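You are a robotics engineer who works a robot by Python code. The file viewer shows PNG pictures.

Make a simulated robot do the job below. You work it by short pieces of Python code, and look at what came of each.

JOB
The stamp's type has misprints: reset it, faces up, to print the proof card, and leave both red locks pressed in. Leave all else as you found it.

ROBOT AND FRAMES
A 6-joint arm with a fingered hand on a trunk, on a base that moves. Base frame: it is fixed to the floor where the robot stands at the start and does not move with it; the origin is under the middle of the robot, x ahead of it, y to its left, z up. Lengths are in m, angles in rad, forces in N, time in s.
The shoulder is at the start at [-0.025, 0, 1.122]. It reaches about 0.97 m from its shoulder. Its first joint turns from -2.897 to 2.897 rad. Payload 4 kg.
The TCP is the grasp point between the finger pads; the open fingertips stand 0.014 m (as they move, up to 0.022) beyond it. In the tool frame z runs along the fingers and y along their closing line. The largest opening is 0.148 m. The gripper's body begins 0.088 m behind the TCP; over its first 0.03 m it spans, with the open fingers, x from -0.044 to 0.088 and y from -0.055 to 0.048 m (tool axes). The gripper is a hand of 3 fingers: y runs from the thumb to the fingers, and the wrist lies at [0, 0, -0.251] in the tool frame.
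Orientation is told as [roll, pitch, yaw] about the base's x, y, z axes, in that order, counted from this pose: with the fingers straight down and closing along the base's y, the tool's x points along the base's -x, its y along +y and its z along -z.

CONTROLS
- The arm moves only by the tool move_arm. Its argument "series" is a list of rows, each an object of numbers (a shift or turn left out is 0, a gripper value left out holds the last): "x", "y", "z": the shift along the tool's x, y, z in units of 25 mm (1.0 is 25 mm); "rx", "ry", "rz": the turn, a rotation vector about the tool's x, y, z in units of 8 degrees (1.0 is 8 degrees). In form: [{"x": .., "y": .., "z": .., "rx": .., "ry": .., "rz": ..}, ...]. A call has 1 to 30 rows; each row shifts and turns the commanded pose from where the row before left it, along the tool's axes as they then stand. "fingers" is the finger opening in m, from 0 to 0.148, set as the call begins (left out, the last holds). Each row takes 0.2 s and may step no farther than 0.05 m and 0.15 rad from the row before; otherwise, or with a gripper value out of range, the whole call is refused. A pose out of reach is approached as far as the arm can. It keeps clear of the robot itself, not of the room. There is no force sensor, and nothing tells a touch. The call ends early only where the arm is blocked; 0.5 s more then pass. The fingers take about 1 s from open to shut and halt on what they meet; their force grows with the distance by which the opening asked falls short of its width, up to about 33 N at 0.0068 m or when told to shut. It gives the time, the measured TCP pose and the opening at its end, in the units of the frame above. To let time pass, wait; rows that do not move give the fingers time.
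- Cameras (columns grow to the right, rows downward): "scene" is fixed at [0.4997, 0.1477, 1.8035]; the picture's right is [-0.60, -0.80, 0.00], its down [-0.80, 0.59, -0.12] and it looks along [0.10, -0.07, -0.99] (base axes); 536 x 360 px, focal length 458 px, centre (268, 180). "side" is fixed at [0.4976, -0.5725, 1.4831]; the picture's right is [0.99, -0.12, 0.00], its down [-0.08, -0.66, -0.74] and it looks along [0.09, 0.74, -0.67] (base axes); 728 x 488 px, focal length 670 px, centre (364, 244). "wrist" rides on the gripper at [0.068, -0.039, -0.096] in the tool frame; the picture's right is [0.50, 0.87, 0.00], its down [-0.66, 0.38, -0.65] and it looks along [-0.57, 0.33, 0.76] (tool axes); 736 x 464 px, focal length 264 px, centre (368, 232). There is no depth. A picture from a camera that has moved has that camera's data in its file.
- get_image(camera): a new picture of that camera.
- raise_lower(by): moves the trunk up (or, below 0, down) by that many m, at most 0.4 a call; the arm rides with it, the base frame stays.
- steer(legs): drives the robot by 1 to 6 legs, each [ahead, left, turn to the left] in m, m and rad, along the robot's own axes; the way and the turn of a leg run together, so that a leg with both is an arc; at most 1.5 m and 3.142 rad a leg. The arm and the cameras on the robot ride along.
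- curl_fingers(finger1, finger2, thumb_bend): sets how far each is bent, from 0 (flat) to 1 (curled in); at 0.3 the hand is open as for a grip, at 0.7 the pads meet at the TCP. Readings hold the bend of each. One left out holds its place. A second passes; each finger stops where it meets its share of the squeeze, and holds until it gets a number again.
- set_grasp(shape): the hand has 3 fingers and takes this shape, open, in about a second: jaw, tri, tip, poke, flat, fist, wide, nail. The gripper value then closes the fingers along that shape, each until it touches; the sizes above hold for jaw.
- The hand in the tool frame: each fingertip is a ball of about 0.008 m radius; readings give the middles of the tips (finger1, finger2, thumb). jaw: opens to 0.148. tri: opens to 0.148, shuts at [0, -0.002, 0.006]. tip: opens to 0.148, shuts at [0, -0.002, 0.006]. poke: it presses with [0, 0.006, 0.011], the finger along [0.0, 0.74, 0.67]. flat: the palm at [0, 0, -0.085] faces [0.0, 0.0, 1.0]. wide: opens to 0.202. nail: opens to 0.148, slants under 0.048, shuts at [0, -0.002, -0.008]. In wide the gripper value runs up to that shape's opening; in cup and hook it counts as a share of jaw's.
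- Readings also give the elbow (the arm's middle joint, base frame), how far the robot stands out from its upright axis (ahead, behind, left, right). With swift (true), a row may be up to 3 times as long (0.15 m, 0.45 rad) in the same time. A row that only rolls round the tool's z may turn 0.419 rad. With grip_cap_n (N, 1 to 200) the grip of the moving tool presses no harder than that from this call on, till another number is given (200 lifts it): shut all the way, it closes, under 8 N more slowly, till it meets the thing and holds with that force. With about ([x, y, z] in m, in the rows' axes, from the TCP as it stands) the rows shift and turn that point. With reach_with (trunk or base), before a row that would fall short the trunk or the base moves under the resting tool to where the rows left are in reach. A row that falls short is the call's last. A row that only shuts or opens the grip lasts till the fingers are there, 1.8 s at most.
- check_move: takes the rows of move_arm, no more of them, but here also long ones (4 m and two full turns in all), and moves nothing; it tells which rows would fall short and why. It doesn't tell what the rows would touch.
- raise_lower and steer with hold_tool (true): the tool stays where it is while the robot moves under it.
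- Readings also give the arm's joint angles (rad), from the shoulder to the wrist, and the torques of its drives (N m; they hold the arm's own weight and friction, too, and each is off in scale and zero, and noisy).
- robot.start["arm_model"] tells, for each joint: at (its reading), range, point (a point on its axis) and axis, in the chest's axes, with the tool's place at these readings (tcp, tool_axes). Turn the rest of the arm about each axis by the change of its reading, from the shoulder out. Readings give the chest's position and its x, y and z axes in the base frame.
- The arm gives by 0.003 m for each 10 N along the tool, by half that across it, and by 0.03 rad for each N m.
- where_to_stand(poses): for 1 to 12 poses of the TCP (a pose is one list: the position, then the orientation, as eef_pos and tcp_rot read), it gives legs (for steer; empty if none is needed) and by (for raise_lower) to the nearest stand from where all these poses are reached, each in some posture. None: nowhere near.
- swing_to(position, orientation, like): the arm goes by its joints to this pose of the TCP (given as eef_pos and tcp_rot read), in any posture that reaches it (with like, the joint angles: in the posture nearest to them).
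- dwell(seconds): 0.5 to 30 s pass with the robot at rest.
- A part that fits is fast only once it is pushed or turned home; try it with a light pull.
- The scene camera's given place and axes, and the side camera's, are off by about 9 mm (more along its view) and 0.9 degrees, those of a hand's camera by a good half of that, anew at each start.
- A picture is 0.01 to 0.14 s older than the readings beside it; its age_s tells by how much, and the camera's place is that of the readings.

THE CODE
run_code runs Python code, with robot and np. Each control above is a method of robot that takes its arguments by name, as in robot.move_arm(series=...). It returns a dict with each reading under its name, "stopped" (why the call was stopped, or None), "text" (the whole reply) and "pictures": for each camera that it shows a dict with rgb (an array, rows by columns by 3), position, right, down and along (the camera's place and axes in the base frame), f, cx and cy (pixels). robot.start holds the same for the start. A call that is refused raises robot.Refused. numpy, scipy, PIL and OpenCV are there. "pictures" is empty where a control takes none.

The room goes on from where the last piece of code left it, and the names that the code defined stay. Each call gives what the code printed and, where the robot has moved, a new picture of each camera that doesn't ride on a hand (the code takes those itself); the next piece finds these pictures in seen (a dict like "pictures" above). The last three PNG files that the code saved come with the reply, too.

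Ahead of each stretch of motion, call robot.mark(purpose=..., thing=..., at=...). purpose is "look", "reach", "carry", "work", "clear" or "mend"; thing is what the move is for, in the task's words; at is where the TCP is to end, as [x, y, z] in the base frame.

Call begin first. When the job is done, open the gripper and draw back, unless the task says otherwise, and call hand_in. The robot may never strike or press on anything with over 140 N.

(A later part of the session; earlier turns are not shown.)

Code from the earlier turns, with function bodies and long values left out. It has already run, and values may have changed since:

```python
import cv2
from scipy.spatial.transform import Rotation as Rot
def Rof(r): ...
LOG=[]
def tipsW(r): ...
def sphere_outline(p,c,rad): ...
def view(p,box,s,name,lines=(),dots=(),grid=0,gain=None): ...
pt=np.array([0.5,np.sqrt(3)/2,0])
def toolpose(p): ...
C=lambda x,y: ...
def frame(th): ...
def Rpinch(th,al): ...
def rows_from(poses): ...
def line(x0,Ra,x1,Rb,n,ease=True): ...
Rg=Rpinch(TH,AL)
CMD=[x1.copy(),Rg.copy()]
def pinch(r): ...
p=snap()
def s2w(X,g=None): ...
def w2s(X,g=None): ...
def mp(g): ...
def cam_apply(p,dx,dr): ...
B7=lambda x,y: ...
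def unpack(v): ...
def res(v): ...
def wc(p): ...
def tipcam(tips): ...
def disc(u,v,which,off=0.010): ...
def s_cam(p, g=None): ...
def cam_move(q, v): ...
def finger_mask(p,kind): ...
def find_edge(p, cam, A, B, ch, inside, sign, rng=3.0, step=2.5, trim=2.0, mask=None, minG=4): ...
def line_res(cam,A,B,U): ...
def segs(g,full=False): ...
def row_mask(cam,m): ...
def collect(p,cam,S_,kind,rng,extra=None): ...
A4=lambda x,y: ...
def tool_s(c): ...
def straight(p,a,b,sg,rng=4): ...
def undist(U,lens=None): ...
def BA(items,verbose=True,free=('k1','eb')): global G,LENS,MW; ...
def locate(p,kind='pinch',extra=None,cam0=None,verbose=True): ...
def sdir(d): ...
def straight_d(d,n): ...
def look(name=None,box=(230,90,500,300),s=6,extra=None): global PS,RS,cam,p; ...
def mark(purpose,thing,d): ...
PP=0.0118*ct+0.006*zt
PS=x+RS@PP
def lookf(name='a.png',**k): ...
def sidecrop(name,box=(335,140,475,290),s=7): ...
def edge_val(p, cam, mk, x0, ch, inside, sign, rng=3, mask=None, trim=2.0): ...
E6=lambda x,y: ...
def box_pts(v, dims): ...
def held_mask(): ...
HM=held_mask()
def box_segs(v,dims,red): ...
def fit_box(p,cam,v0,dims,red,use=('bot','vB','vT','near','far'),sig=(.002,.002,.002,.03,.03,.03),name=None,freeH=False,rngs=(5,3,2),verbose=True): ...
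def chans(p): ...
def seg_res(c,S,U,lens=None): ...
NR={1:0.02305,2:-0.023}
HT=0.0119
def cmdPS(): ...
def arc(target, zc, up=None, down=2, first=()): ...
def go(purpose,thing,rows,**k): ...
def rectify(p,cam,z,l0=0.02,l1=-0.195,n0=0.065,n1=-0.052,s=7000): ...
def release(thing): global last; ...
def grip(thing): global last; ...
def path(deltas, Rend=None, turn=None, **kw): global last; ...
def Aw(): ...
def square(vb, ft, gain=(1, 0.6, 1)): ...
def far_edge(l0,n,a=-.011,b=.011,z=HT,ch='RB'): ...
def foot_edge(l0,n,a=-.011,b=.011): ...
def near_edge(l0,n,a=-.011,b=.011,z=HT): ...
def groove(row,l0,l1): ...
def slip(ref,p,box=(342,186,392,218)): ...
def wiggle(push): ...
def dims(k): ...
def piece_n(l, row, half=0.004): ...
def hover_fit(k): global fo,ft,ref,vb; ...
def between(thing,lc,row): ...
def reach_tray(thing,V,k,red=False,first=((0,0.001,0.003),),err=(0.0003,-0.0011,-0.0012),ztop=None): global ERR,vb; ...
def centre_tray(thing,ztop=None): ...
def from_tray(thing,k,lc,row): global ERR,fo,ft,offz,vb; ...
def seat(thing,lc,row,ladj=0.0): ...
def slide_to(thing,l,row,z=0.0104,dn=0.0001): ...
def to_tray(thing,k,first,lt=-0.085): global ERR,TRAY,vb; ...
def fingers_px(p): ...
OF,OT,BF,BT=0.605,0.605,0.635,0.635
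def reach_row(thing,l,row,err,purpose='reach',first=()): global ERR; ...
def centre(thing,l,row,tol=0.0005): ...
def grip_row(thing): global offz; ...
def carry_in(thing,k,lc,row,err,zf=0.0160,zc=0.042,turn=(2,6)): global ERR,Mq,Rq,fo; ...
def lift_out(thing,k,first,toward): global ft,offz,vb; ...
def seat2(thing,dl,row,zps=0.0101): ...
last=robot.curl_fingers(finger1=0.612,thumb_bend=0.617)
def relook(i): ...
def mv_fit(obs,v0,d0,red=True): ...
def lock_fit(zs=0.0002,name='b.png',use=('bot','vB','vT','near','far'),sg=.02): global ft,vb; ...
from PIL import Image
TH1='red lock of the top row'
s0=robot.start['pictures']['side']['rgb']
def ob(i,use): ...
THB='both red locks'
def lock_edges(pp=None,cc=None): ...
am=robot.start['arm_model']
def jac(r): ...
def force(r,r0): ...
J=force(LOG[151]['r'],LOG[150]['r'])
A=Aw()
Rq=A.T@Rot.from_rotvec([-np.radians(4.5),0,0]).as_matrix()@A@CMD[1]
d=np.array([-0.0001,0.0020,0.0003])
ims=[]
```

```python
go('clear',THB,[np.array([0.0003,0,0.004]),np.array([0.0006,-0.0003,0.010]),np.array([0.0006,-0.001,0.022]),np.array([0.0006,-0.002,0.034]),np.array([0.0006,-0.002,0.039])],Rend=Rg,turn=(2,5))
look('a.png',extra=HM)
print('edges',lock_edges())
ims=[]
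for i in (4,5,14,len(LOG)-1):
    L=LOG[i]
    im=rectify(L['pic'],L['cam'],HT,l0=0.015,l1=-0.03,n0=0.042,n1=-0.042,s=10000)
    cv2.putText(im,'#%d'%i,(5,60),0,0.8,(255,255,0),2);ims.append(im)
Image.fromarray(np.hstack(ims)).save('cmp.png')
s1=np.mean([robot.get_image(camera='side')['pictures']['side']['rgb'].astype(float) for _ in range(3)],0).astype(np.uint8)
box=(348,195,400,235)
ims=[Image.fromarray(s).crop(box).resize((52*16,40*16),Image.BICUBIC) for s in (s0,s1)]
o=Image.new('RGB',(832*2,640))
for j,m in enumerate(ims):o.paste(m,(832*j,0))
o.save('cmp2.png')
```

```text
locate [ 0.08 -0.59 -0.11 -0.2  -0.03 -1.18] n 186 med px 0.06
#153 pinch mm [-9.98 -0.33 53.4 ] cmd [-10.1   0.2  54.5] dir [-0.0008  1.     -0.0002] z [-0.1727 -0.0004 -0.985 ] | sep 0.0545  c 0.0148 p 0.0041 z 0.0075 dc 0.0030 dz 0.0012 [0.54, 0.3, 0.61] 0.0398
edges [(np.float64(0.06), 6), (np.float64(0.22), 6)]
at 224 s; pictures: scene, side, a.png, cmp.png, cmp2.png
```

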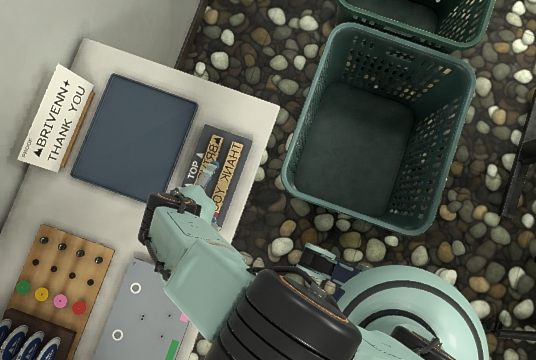

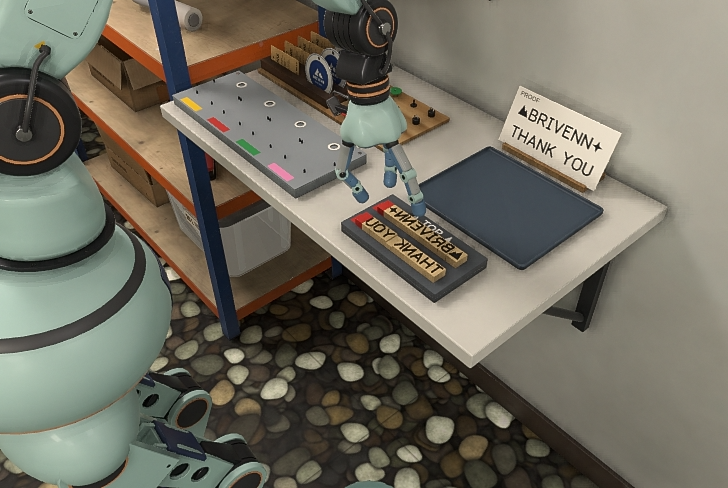

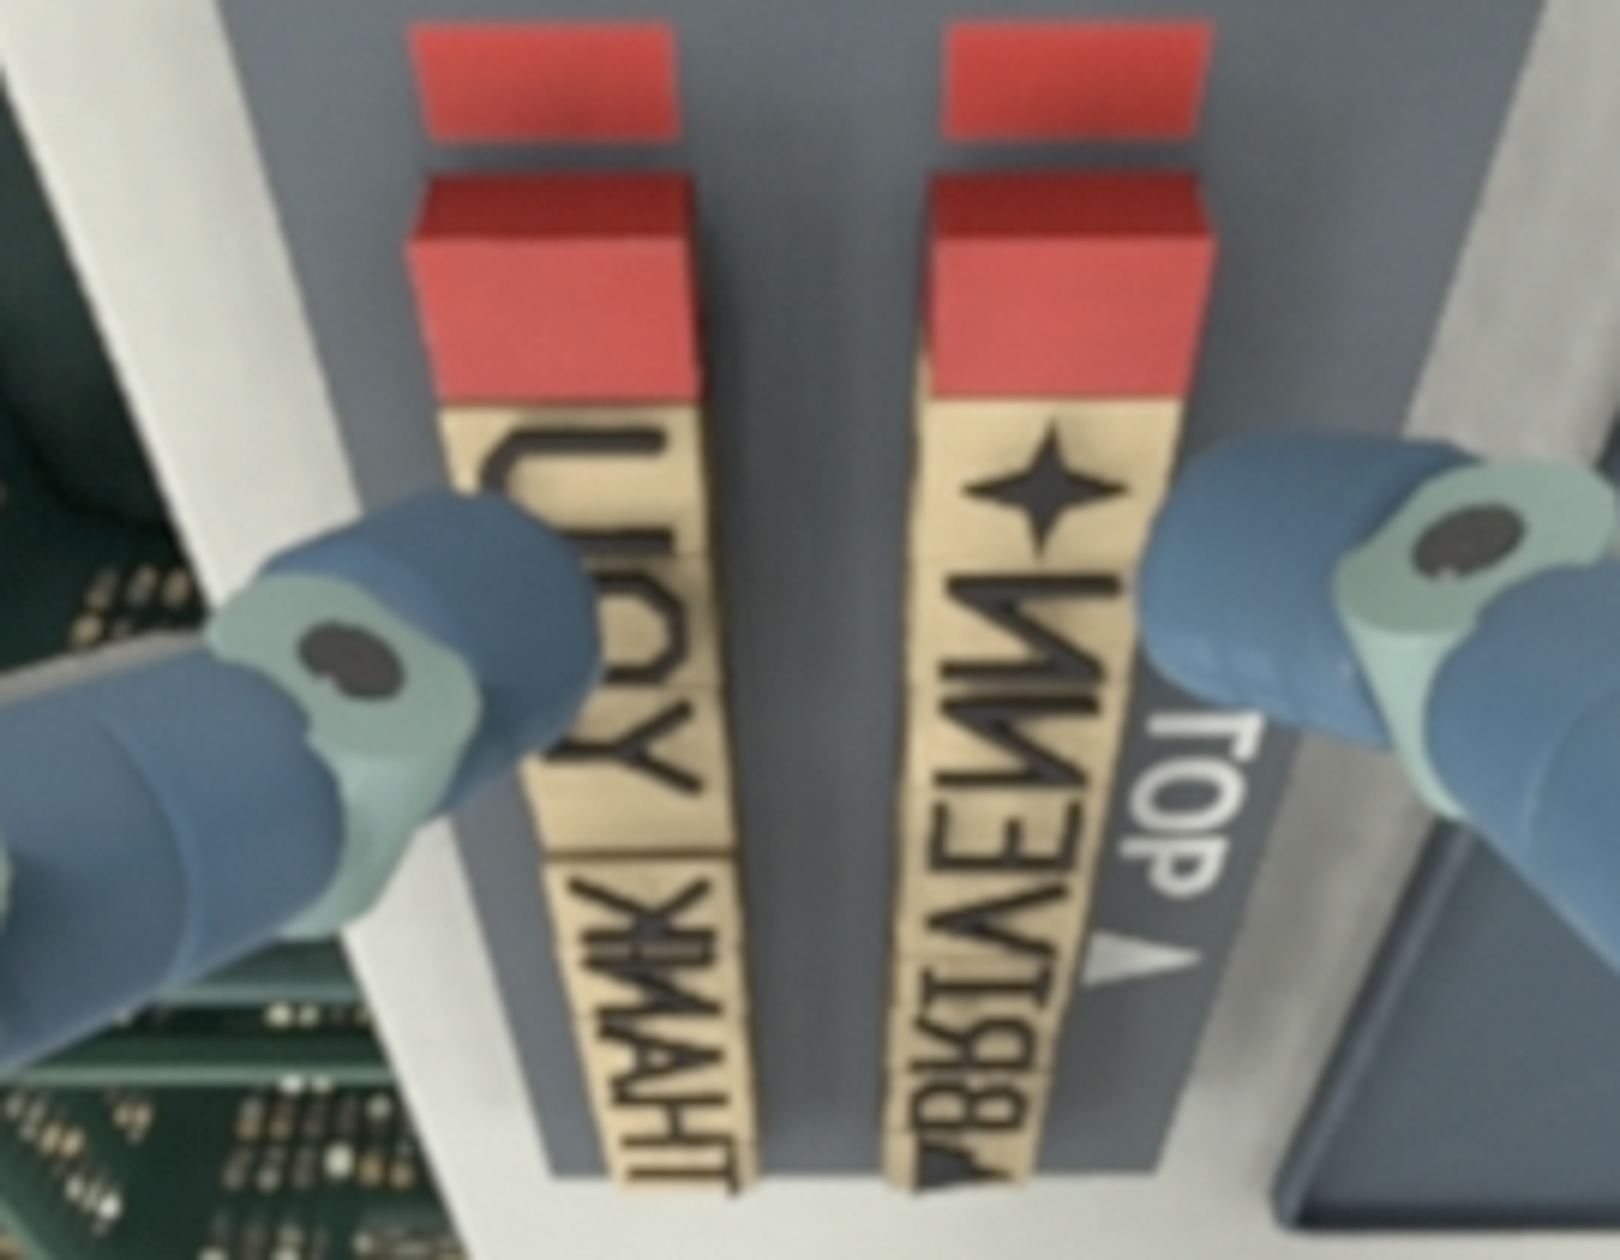

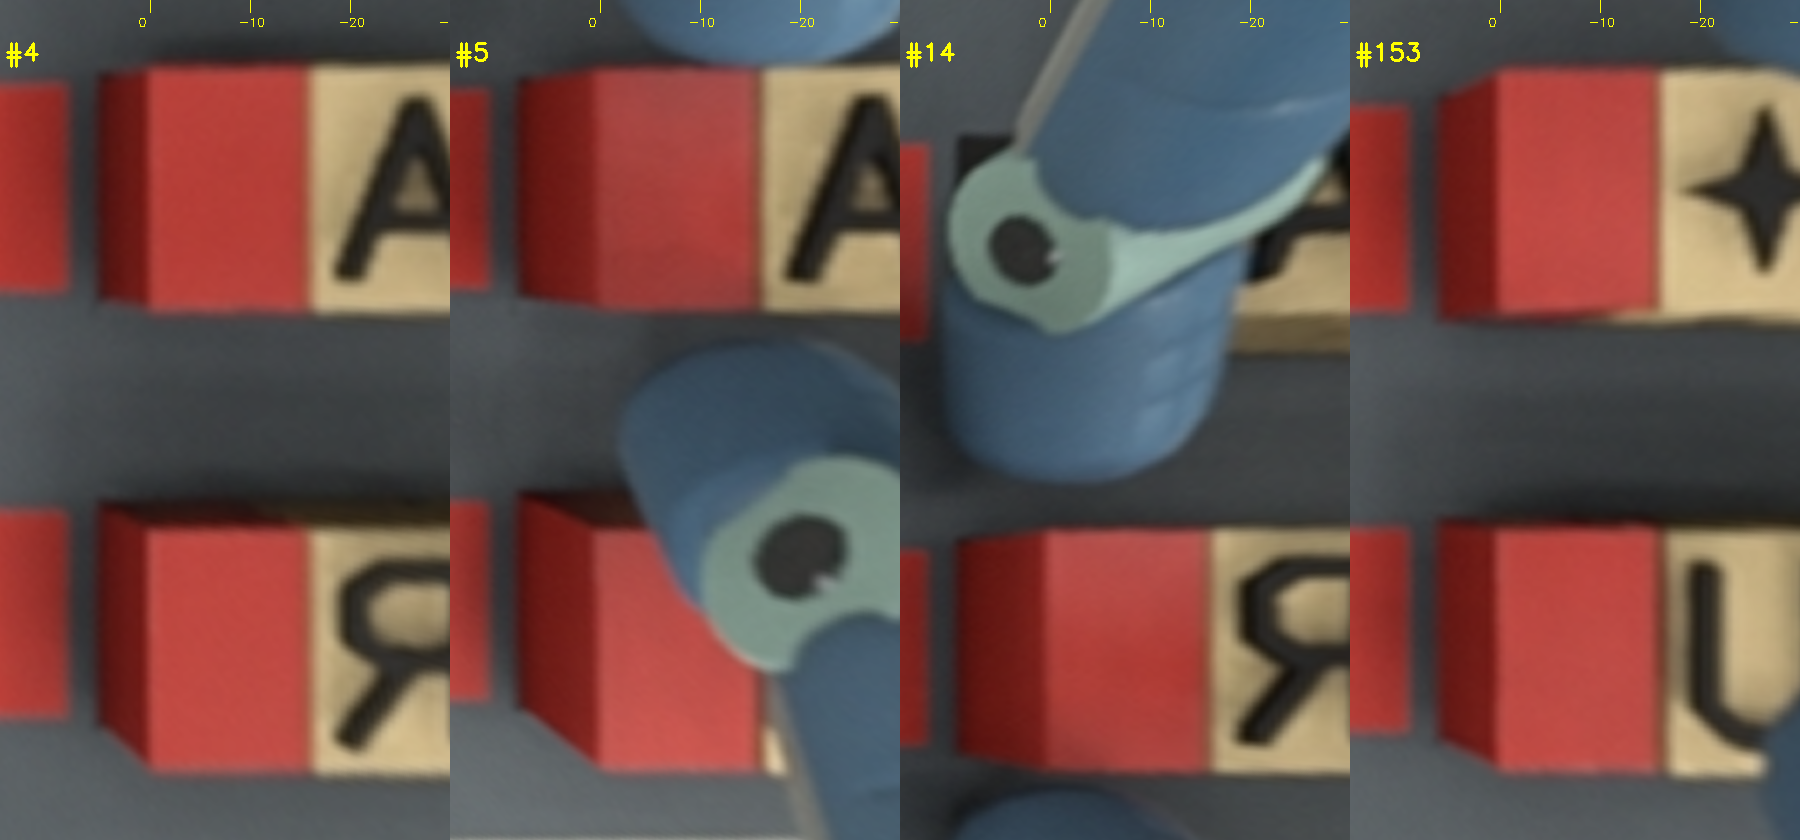

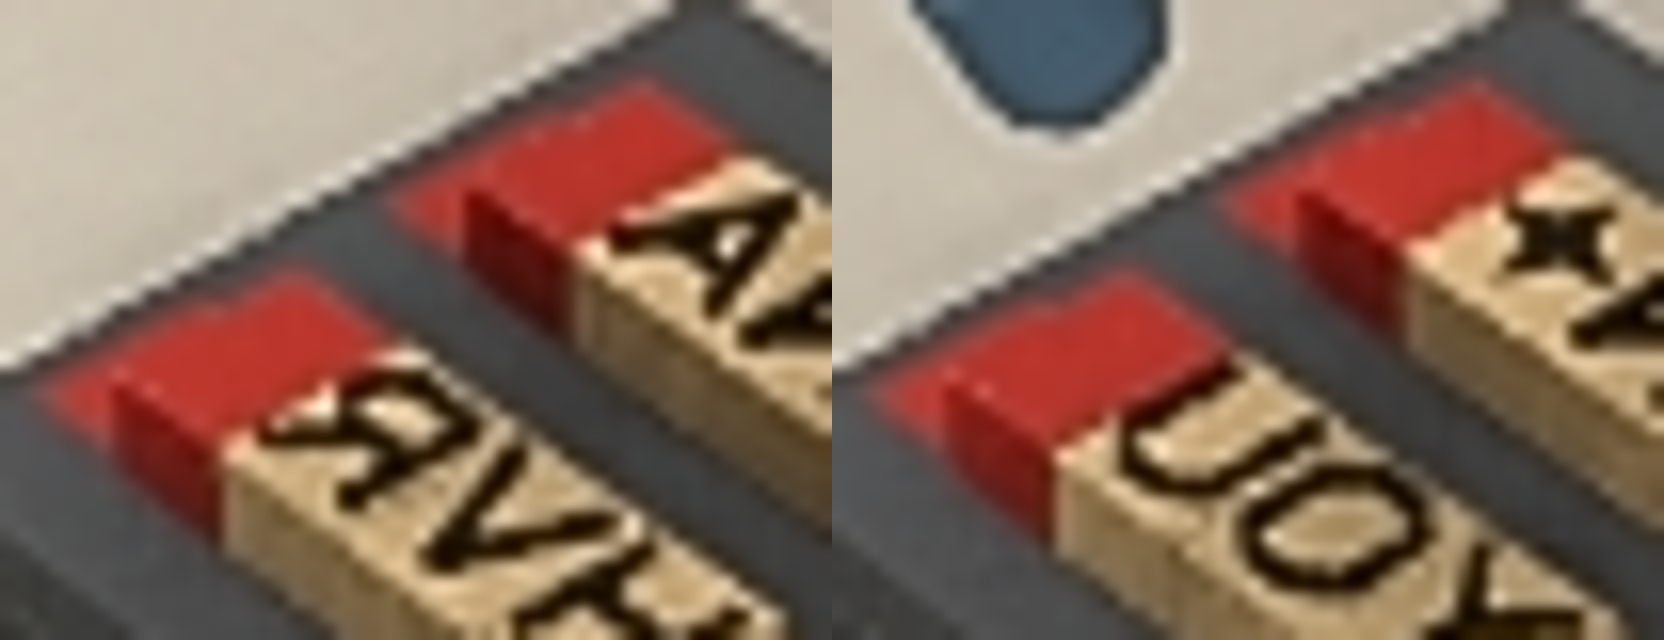

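```python
im=rectify(p,cam,HT,n0=0.045,n1=-0.042,s=7000)
Image.fromarray(im[:,::-1]).save('r.png')
# side camera: proof card and the type, the latter mirrored
sp=np.mean([robot.get_image(camera='side')['pictures']['side']['rgb'].astype(float) for _ in range(4)],0).astype(np.uint8)
def warp(img,quad,W,H):
    M=cv2.getPerspectiveTransform(np.float32([[0,0],[W,0],[W,H],[0,H]]),np.float32(quad));return cv2.warpPerspective(img,M,(W,H),flags=cv2.INTER_CUBIC|cv2.WARP_INVERSE_MAP)
card=warp(sp,[[520,85.5],[621.5,132.5],[595,189.5],[497.5,139]],1200,640)
st=warp(sp,[[487,256.5],[393,192],[341,219],[434,291]],1400,620)
o=np.full((1270,1400,3),255,np.uint8);o[:640,:1200]=card;o[650:,:]=st
Image.fromarray(o).save('proof.png')
# redness difference against the start, around the locks
def red(s): s=s.astype(float);return (s[...,0]-s[...,1])/(s.sum(-1)+30)
for nm,(x0,y0,x1,y1) in dict(lock2=(350,209,369,222),lock1=(372,198,391,210)).items():
    a,b=red(s0)[y0:y1,x0:x1].astype(np.float32),red(sp)[y0:y1,x0:x1].astype(np.float32)
    w=np.eye(2,3,dtype=np.float32);cc,w=cv2.findTransformECC(a,b,w,cv2.MOTION_TRANSLATION,(3,100,1e-6),None,1);print(nm,'shift px',w[:,2].round(2),round(cc,3))
```

```text
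lock2 shift px [-0.14  0.11] 0.965
lock1 shift px [-0.09  0.01] 0.971
at 224 s; pictures: r.png, proof.png
```

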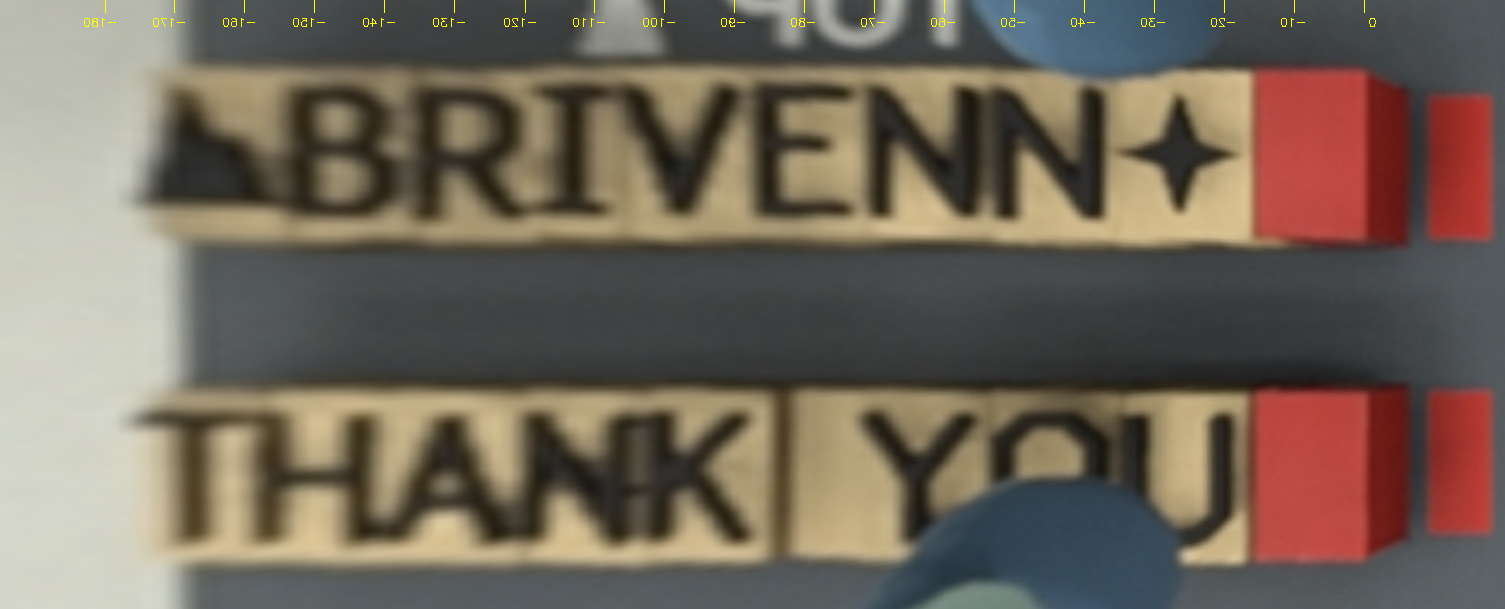

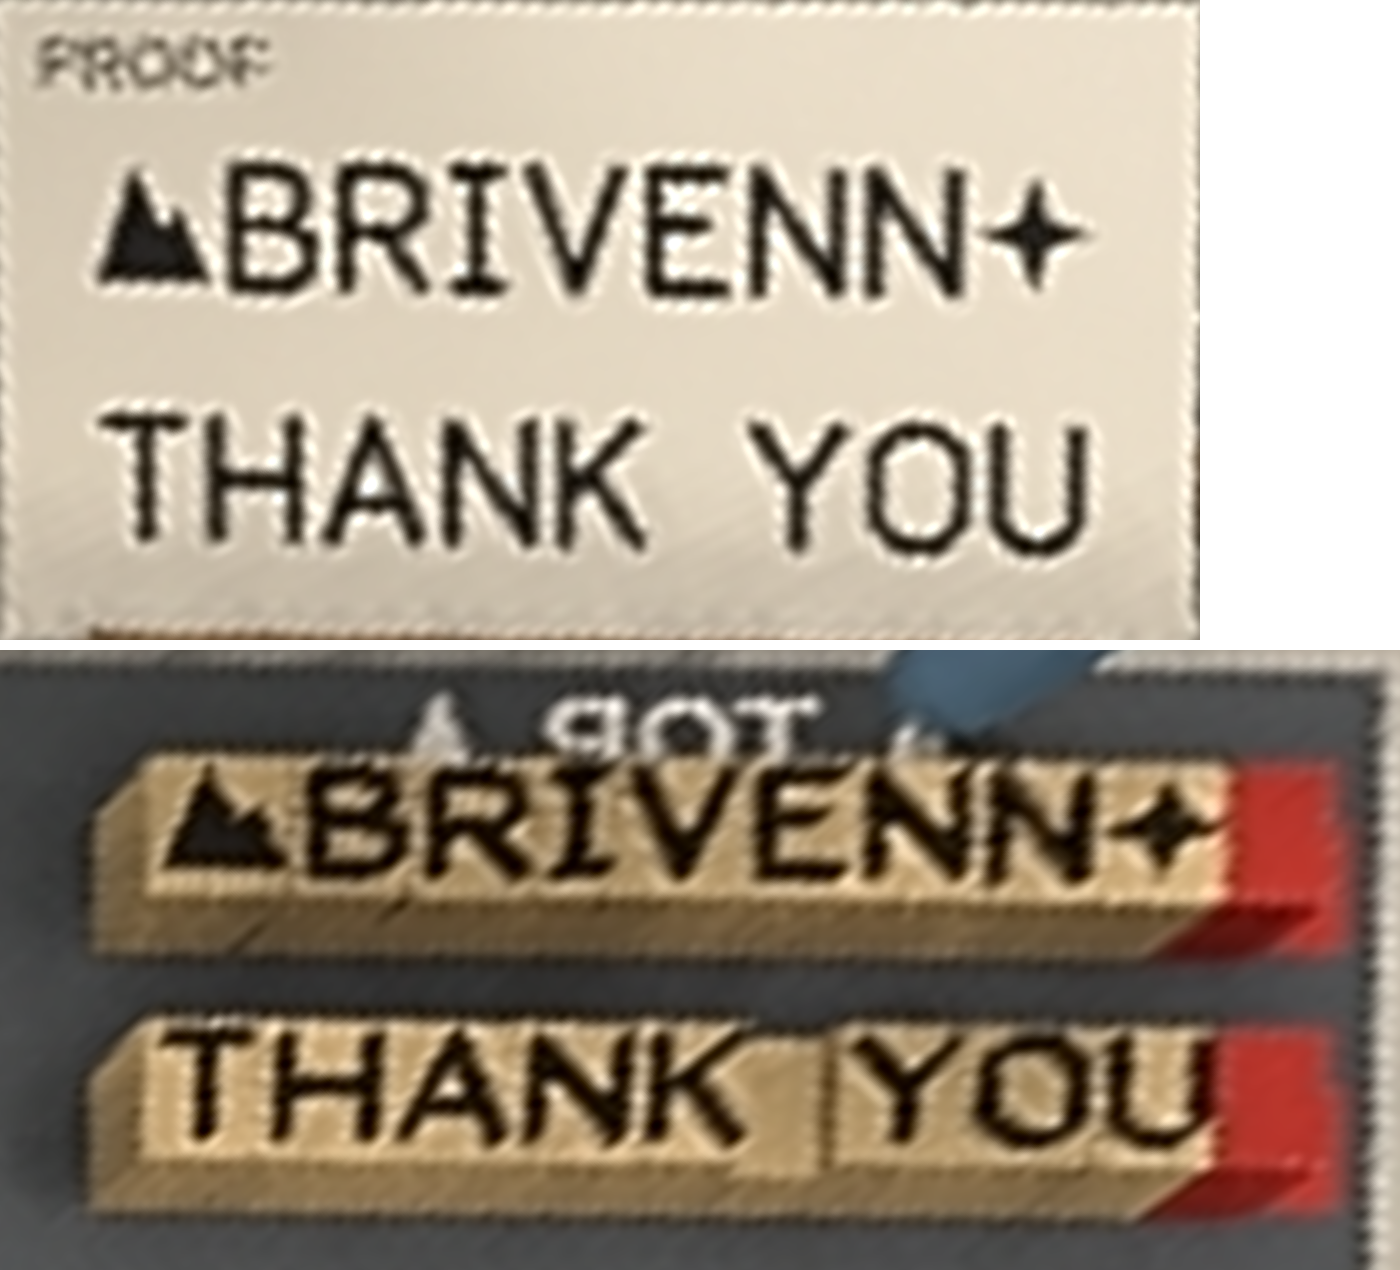

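```python
for i in range(0,5):
    r=LOG[i]['r'];print(i,r['eef_pos'],(w2s(np.array(r['eef_pos']))*1000).round(0),r['elbow'],r['robot x, y, heading'])
print(last['eef_pos'],last['elbow'],last['robot x, y, heading'])
D=np.array([0.0,-0.04,0.125]);fr=[(0.0,0.14),(0.12,0.42),(0.5,0.72),(0.88,0.93),(1,1)]
rows=[np.r_[D[:2]*a,D[2]*b] for a,b in fr]
ps=[(CMD[0],CMD[1])]+[(CMD[0]+sdir(d),CMD[1]) for d in rows]
print(robot.check_move(series=rows_from(ps))['text'])
```

```text
0 [0.3447, -0.2233, 0.9749] [-244. -479.  156.] [0.1349, -0.0689, 1.4568] [-0.0032, -0.0079, 0.002]
1 [0.6297, 0.1255, 0.9769] [-111.  -49.  158.] [0.3662, 0.1378, 1.4568] [0.2159, 0.1244, 0.571]
2 [0.6436, 0.2384, 0.8955] [-24.  25.  77.] [0.4175, 0.2065, 1.4135] [0.2162, 0.1246, 0.573]
3 [0.6437, 0.2382, 0.8956] [-25.  25.  77.] [0.4138, 0.2062, 1.4151] [0.2162, 0.1246, 0.573]
4 [0.6437, 0.2382, 0.8956] [-25.  25.  77.] [0.4138, 0.2062, 1.4151] [0.2162, 0.1246, 0.573]
[0.6211, 0.227, 0.8803] [0.4111, 0.2039, 1.414] [0.2162, 0.1246, 0.573]
every row is in reach
fingertips at the last pose, as now bent (base frame): [[0.606, 0.235, 0.995], [0.633, 0.137, 1.014], [0.561, 0.202, 0.996]]
at 224 s; pictures: scene, side
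```

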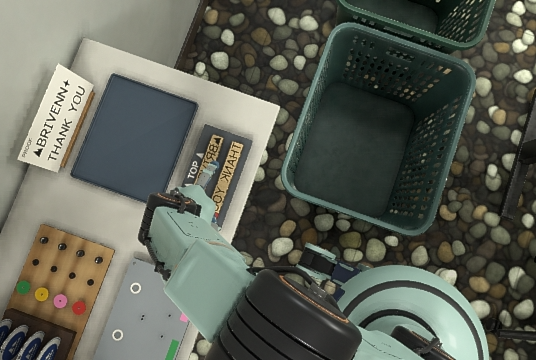

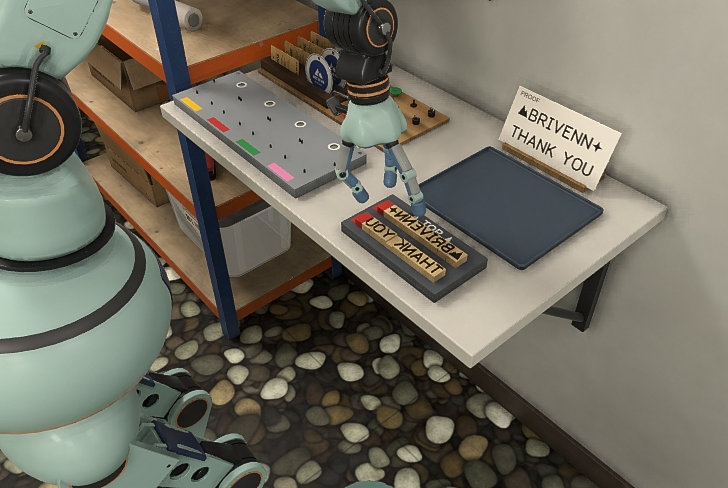

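```python
tg=np.array([-0.0070,NR[1]+0.0005,0.0215]);d=tg-np.array([0.0003,-0.0004,-0.0005])-cmdPS()
mark('reach',TH1,d);last=robot.curl_fingers(finger1=OF,thumb_bend=OT)
go('reach',TH1,[d*np.array([0.4,0.4,0.18]),d*np.array([0.85,0.85,0.5]),d*np.array([1,1,0.82]),d])
look('a.png',extra=HM);print('act-cmd',(PS-cmdPS())*1000)
```

```text
locate [-1.09 -0.29 -0.81 -0.75 -0.2   0.84] n 198 med px 0.07
#154 pinch mm [-7.15 23.33 21.54] cmd [-7.3  23.95 22.  ] dir [-0.0017  1.     -0.0018] z [-0.1732 -0.0021 -0.9849] | sep 0.0462  c 0.0128 p 0.0005 z 0.0063 dc -0.0012 dz 0.0015 [0.6, 0.3, 0.6] 0.0321
act-cmd [ 0.1508 -0.6209 -0.4588]
at 226 s; pictures: scene, side, a.png
```

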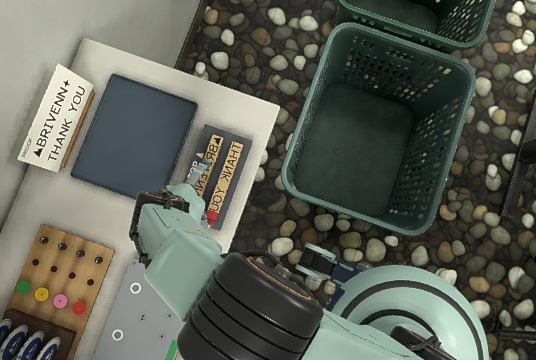

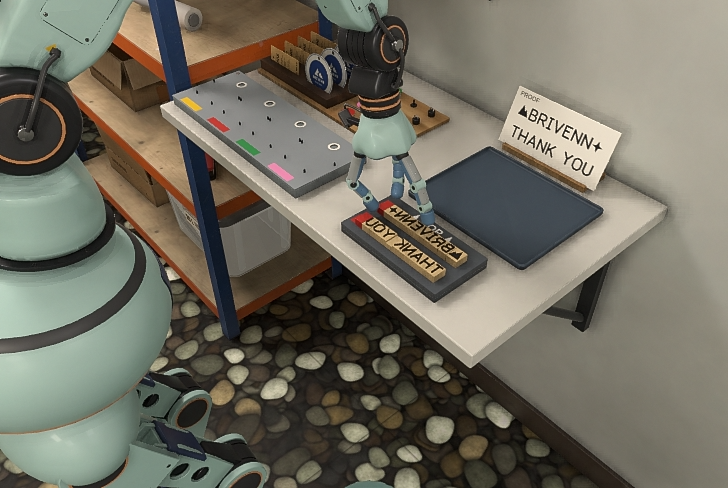

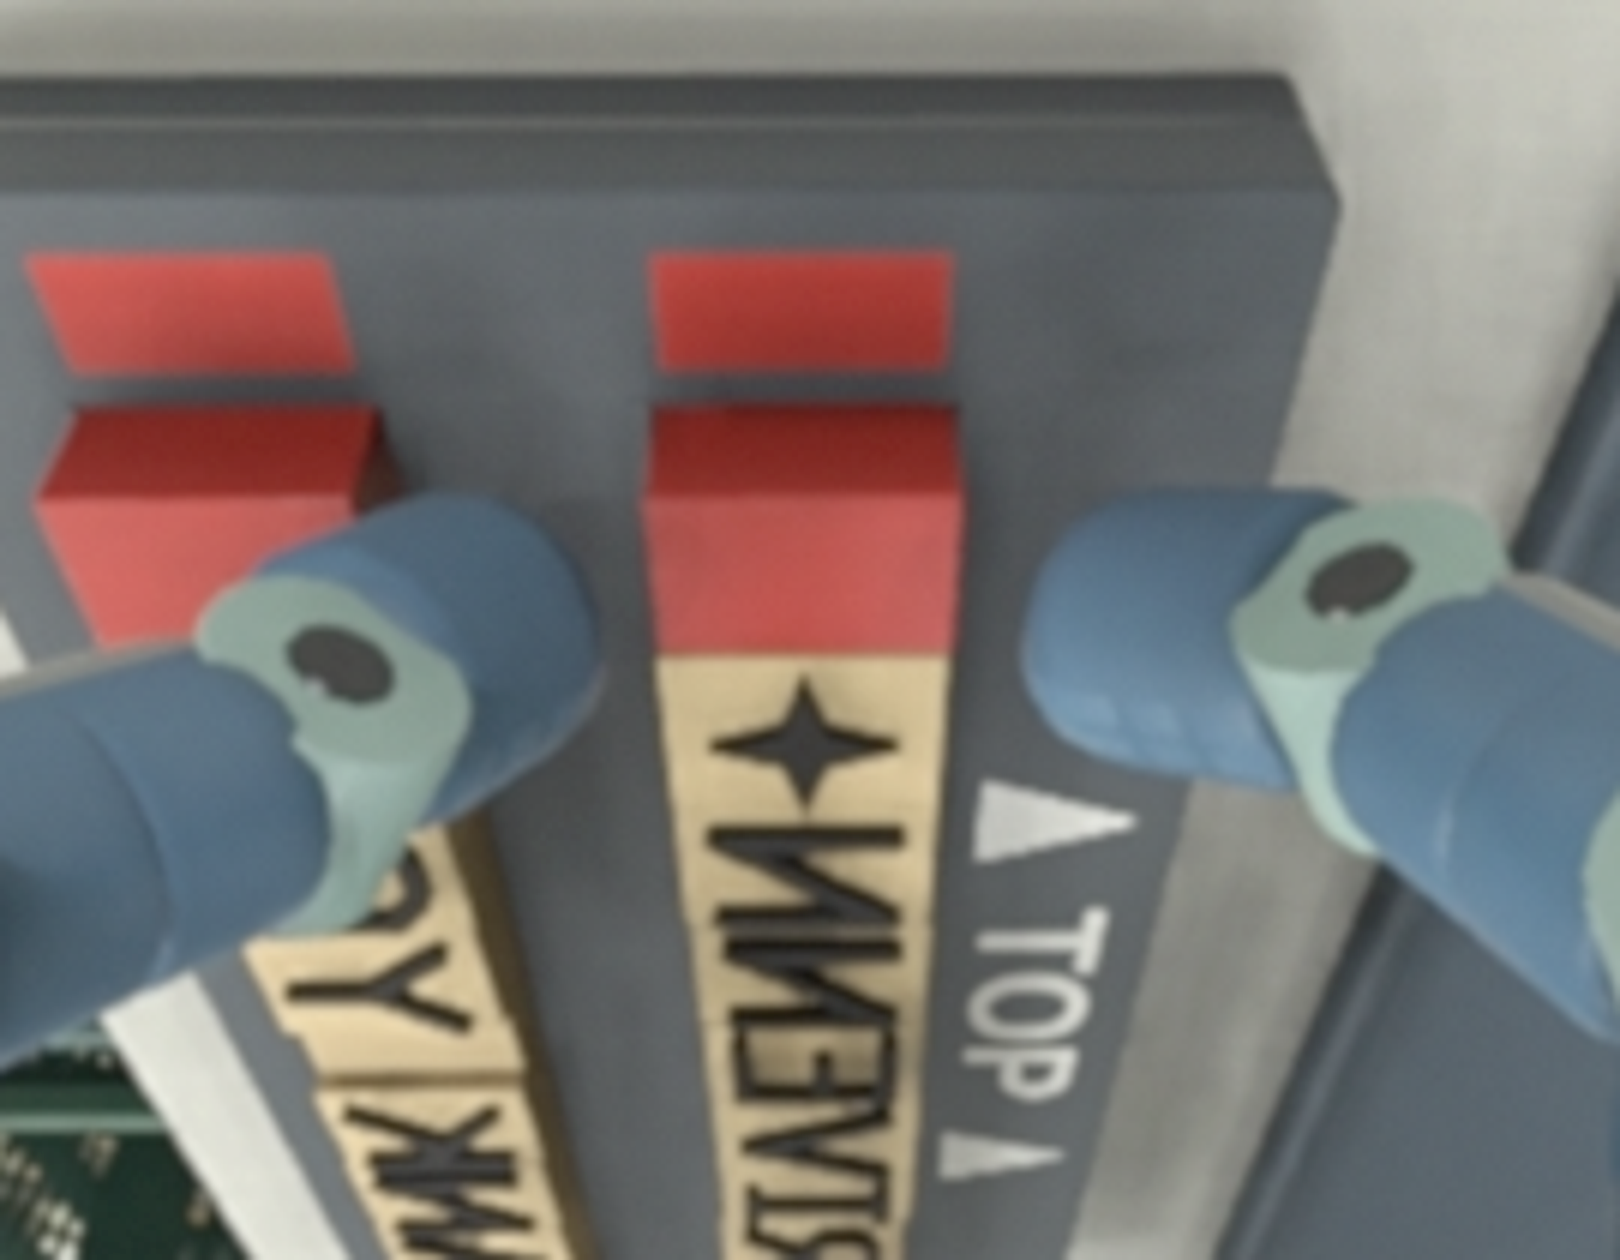

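```python
d=np.array([0.0001,0.0,-0.0109])
go('reach',TH1,[d*0.45,d*0.85,d])
look('a.png',extra=HM);print('act-cmd',(PS-cmdPS())*1000)
def ledge(row,pp=None,cc=None):
    pp=p if pp is None else pp;cc=cam if cc is None else cc;n=NR[row]
    return edge_val(pp,cc,lambda x:((x,n-0.009,HT),(x,n+0.009,HT)),0.0,'R',(-0.008,n,HT),1,trim=0.5)
print(ledge(1),'at start',ledge(1,LOG[6]['pic'],LOG[6]['cam']),'unpressed',ledge(1,LOG[149]['pic'],LOG[149]['cam']))
R0=last
```

```text
locate [-0.34 -0.71 -0.2  -0.33 -0.52  0.64] n 194 med px 0.05
#155 pinch mm [-7.98 23.11 10.12] cmd [-7.2  23.95 11.1 ] dir [-0.0015  1.     -0.0025] z [-0.1729 -0.0028 -0.9849] | sep 0.0462  c 0.0128 p 0.0005 z 0.0063 dc -0.0012 dz 0.0015 [0.6, 0.3, 0.6] 0.0321
act-cmd [-0.7802 -0.8426 -0.9771]
(np.float64(0.22), 28) at start (np.float64(0.24), 28) unpressed (np.float64(-0.72), 28)
at 227 s; pictures: scene, side, a.png
```

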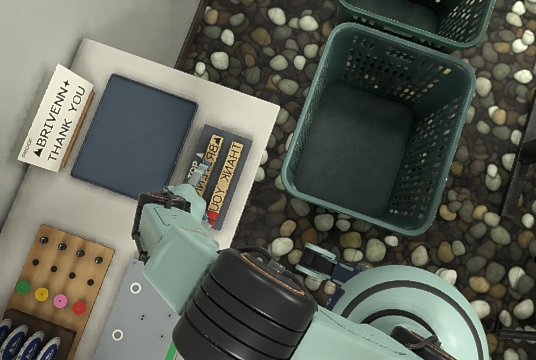

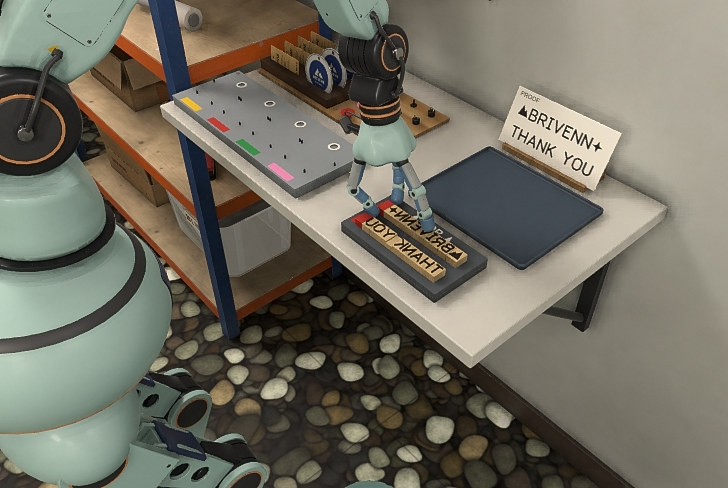

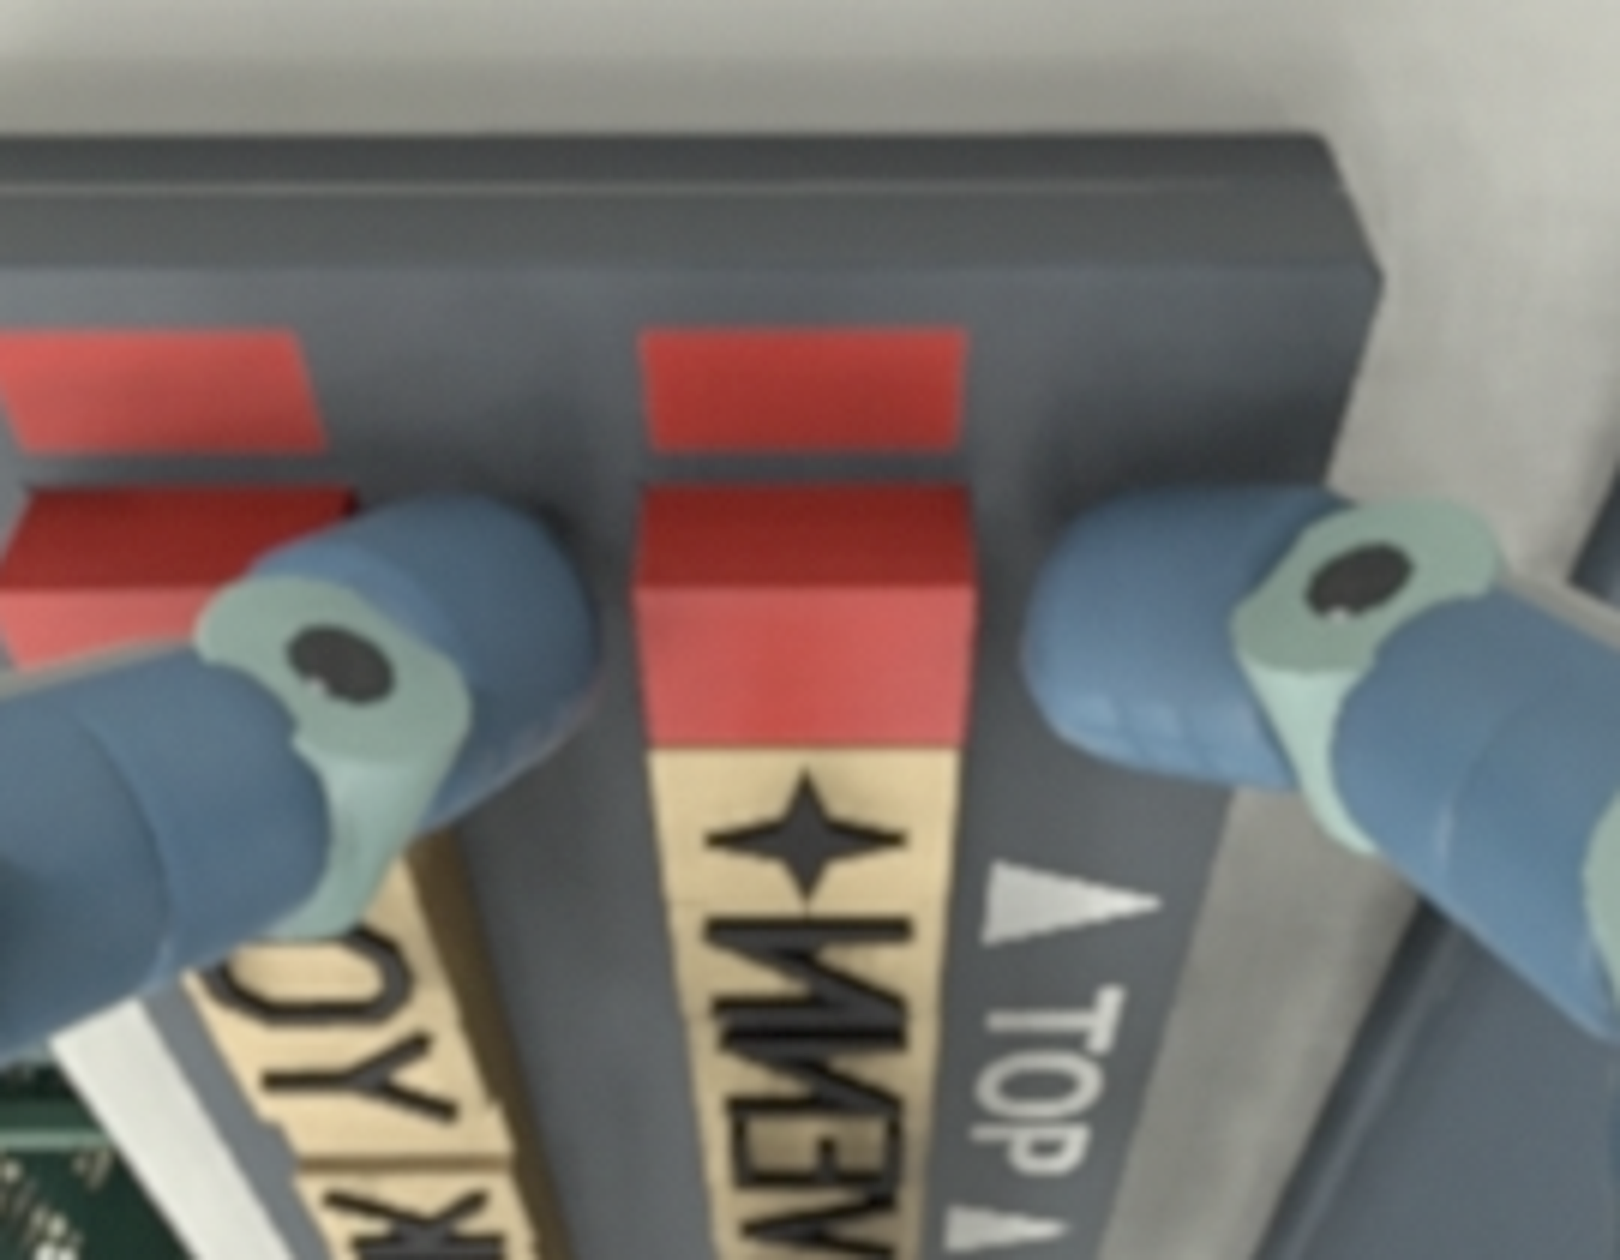

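```python
print(fingers_px(LOG[154]['pic']),fingers_px(LOG[155]['pic']))
force(LOG[155]['r'],LOG[154]['r']);
for i in (98,99,100,115,116,117):
    L=LOG[i];x,R_=tool_s(L['cam']);print(i,np.round((x+R_@PP)*1000,2),(R_@pt).round(4),L['r']['bend'],fingers_px(L['pic']))
```

```text
[287.2 200.7 456.6 186.6] [287.2 200.7 456.6 186.6]
tcp err [-0.7  0.5  1.5] F stamp [ 0.4  0.1 -2.1] res [ 0.04 -0.02  0.06  0.03  0.13 -0.07 -0.04]
98 [-141.23   22.78   22.26] [0.0144 0.999  0.0427] [0.63, 0.3, 0.62] [300.3 206.7 441.4 192.3]
99 [-142.12   22.48    9.84] [0.0147 0.999  0.043 ] [0.63, 0.3, 0.62] [300.3 206.7 441.4 192.4]
100 [-142.05   22.29    9.88] [0.0146 0.999  0.0432] [0.6, 0.3, 0.62] [296.4 203.9 454.5 187.6]
115 [-87.74 -23.77  19.64] [ 0.0916  0.9958 -0.0083] [0.64, 0.3, 0.62] [300.4 206.5 441.9 194.7]
116 [-89.43 -23.39  10.18] [ 0.091   0.9958 -0.0085] [0.64, 0.3, 0.62] [300.2 206.4 441.8 194.6]
117 [-89.19 -23.24  10.28] [ 0.0915  0.9958 -0.0075] [0.62, 0.3, 0.6] [289.  202.  442.2 193.7]
at 227 s; pictures: none, as the robot has not moved
```

```python
grip(TH1);look('a.png',extra=HM);print('act-cmd',(PS-cmdPS())*1000);force(last,R0);print(ledge(1),fingers_px(p))
```

```text
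locate [-0.49  0.88  1.54 -0.55  0.69 -0.63] n 189 med px 0.06
#156 pinch mm [-7.42 22.78 10.07] cmd [-7.2  23.95 11.1 ] dir [-0.0012  1.     -0.0041] z [-0.1731 -0.0042 -0.9849] | sep 0.0368  c 0.0106 p 0.0002 z 0.0062 dc 0.0007 dz 0.0006 [0.63, 0.3, 0.63] 0.0215
act-cmd [-0.2243 -1.1688 -1.0262]
tcp err [-0.8 -0.2  1.7] F stamp [-0.  -2.9  0.2] res [-0.06  0.05  0.02 -0.12 -0.09  0.23  0.05]
(np.float64(0.35), 28) [301.5 206.  442.9 192.6]
at 228 s; pictures: scene, side, a.png
```

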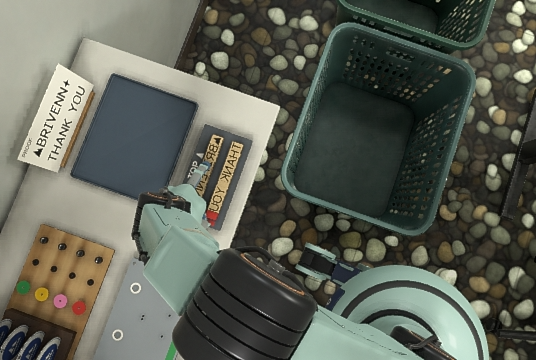

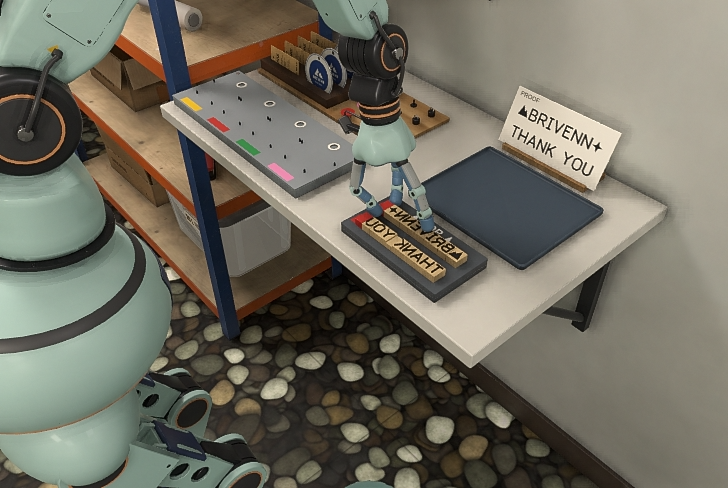

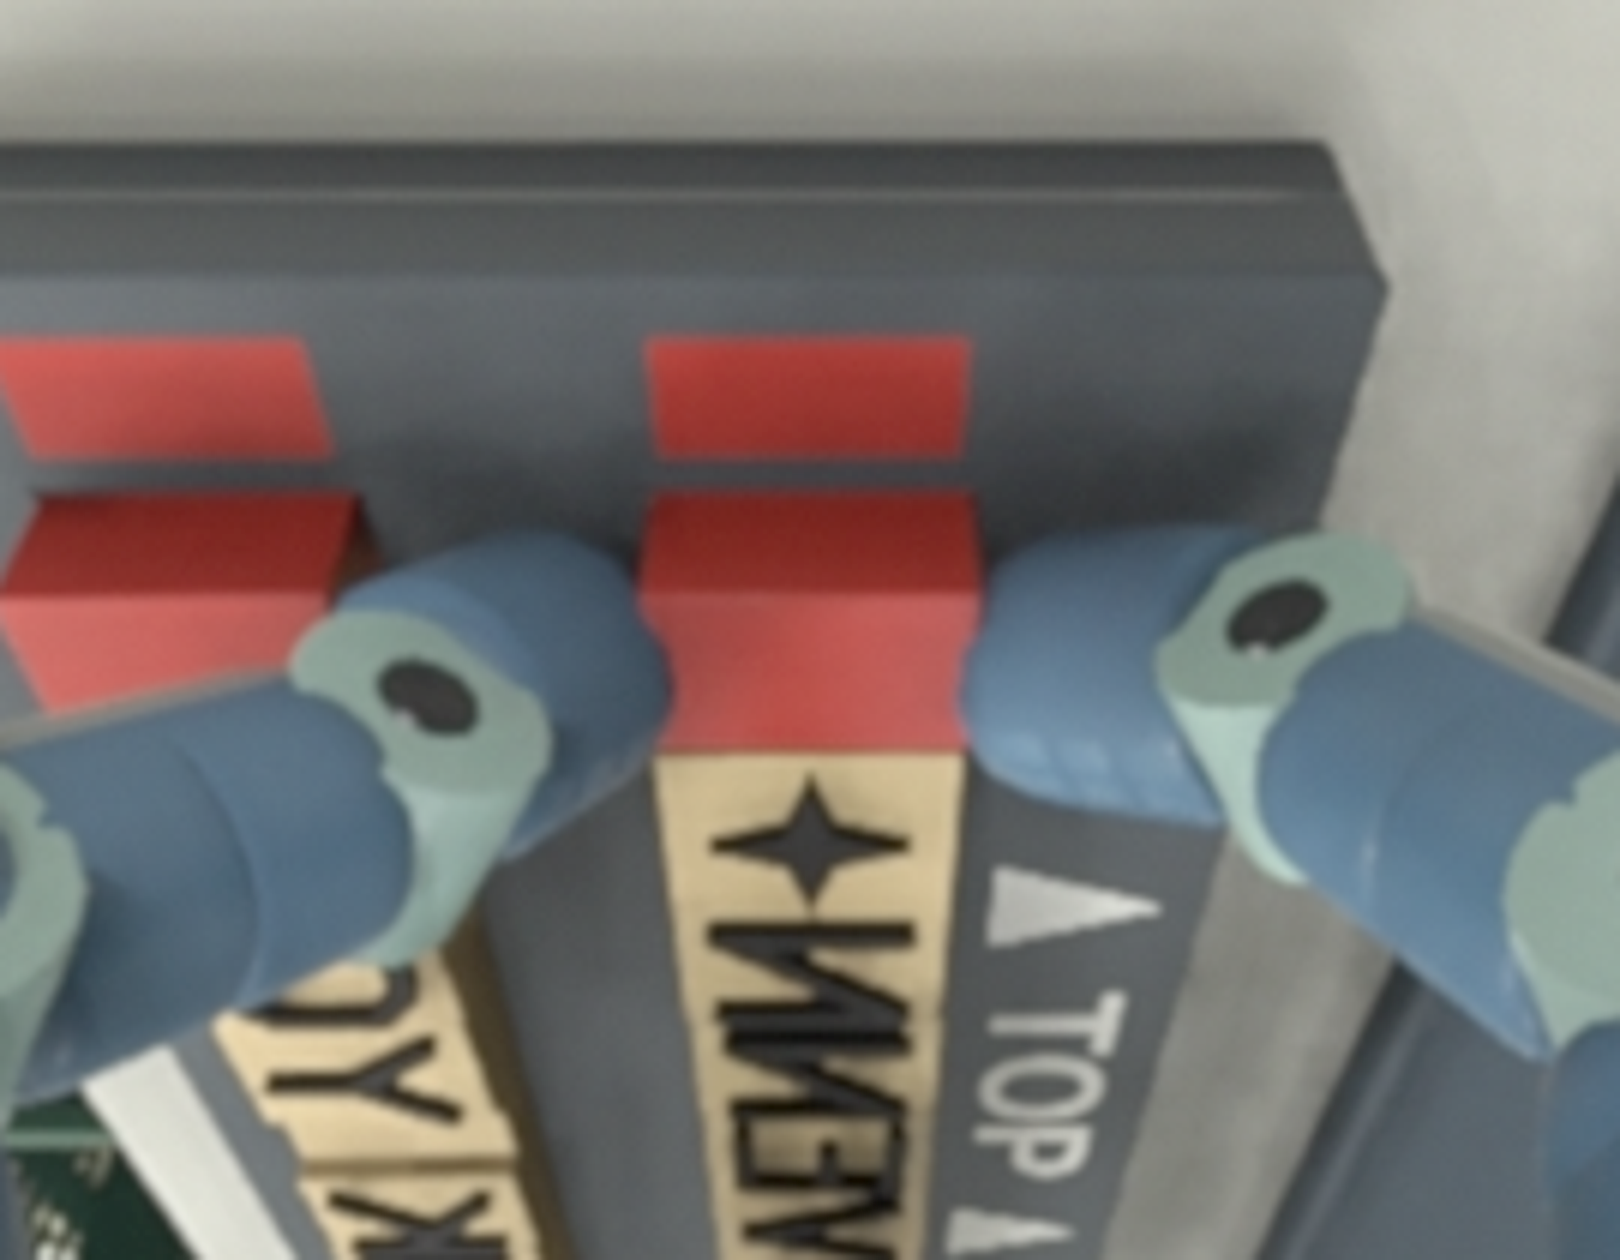

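```python
go('work',TH1,[np.array([0,-0.0005,0.0008])])
look('a.png',extra=HM);print('act-cmd',(PS-cmdPS())*1000);force(last,R0);print(ledge(1),fingers_px(p))
```

```text
locate [-0.48  0.88  1.53 -0.17  0.4  -0.24] n 187 med px 0.05
#157 pinch mm [-7.69 23.19 10.09] cmd [-7.2  23.45 11.9 ] dir [-0.0011  1.     -0.0018] z [-0.1734 -0.0019 -0.9849] | sep 0.0360  c 0.0109 p -0.0003 z 0.0057 dc -0.0002 dz 0.0008 [0.63, 0.3, 0.62] 0.0215
act-cmd [-0.4908 -0.2642 -1.8094]
tcp err [-1.1  0.1  1.2] F stamp [-0.3 -0.5 -2.4] res [ 0.   -0.03  0.12  0.07 -0.09 -0.12  0.06]
(np.float64(0.26), 28) [299.2 206.2 441.1 192.1]
at 229 s; pictures: scene, side, a.png
```

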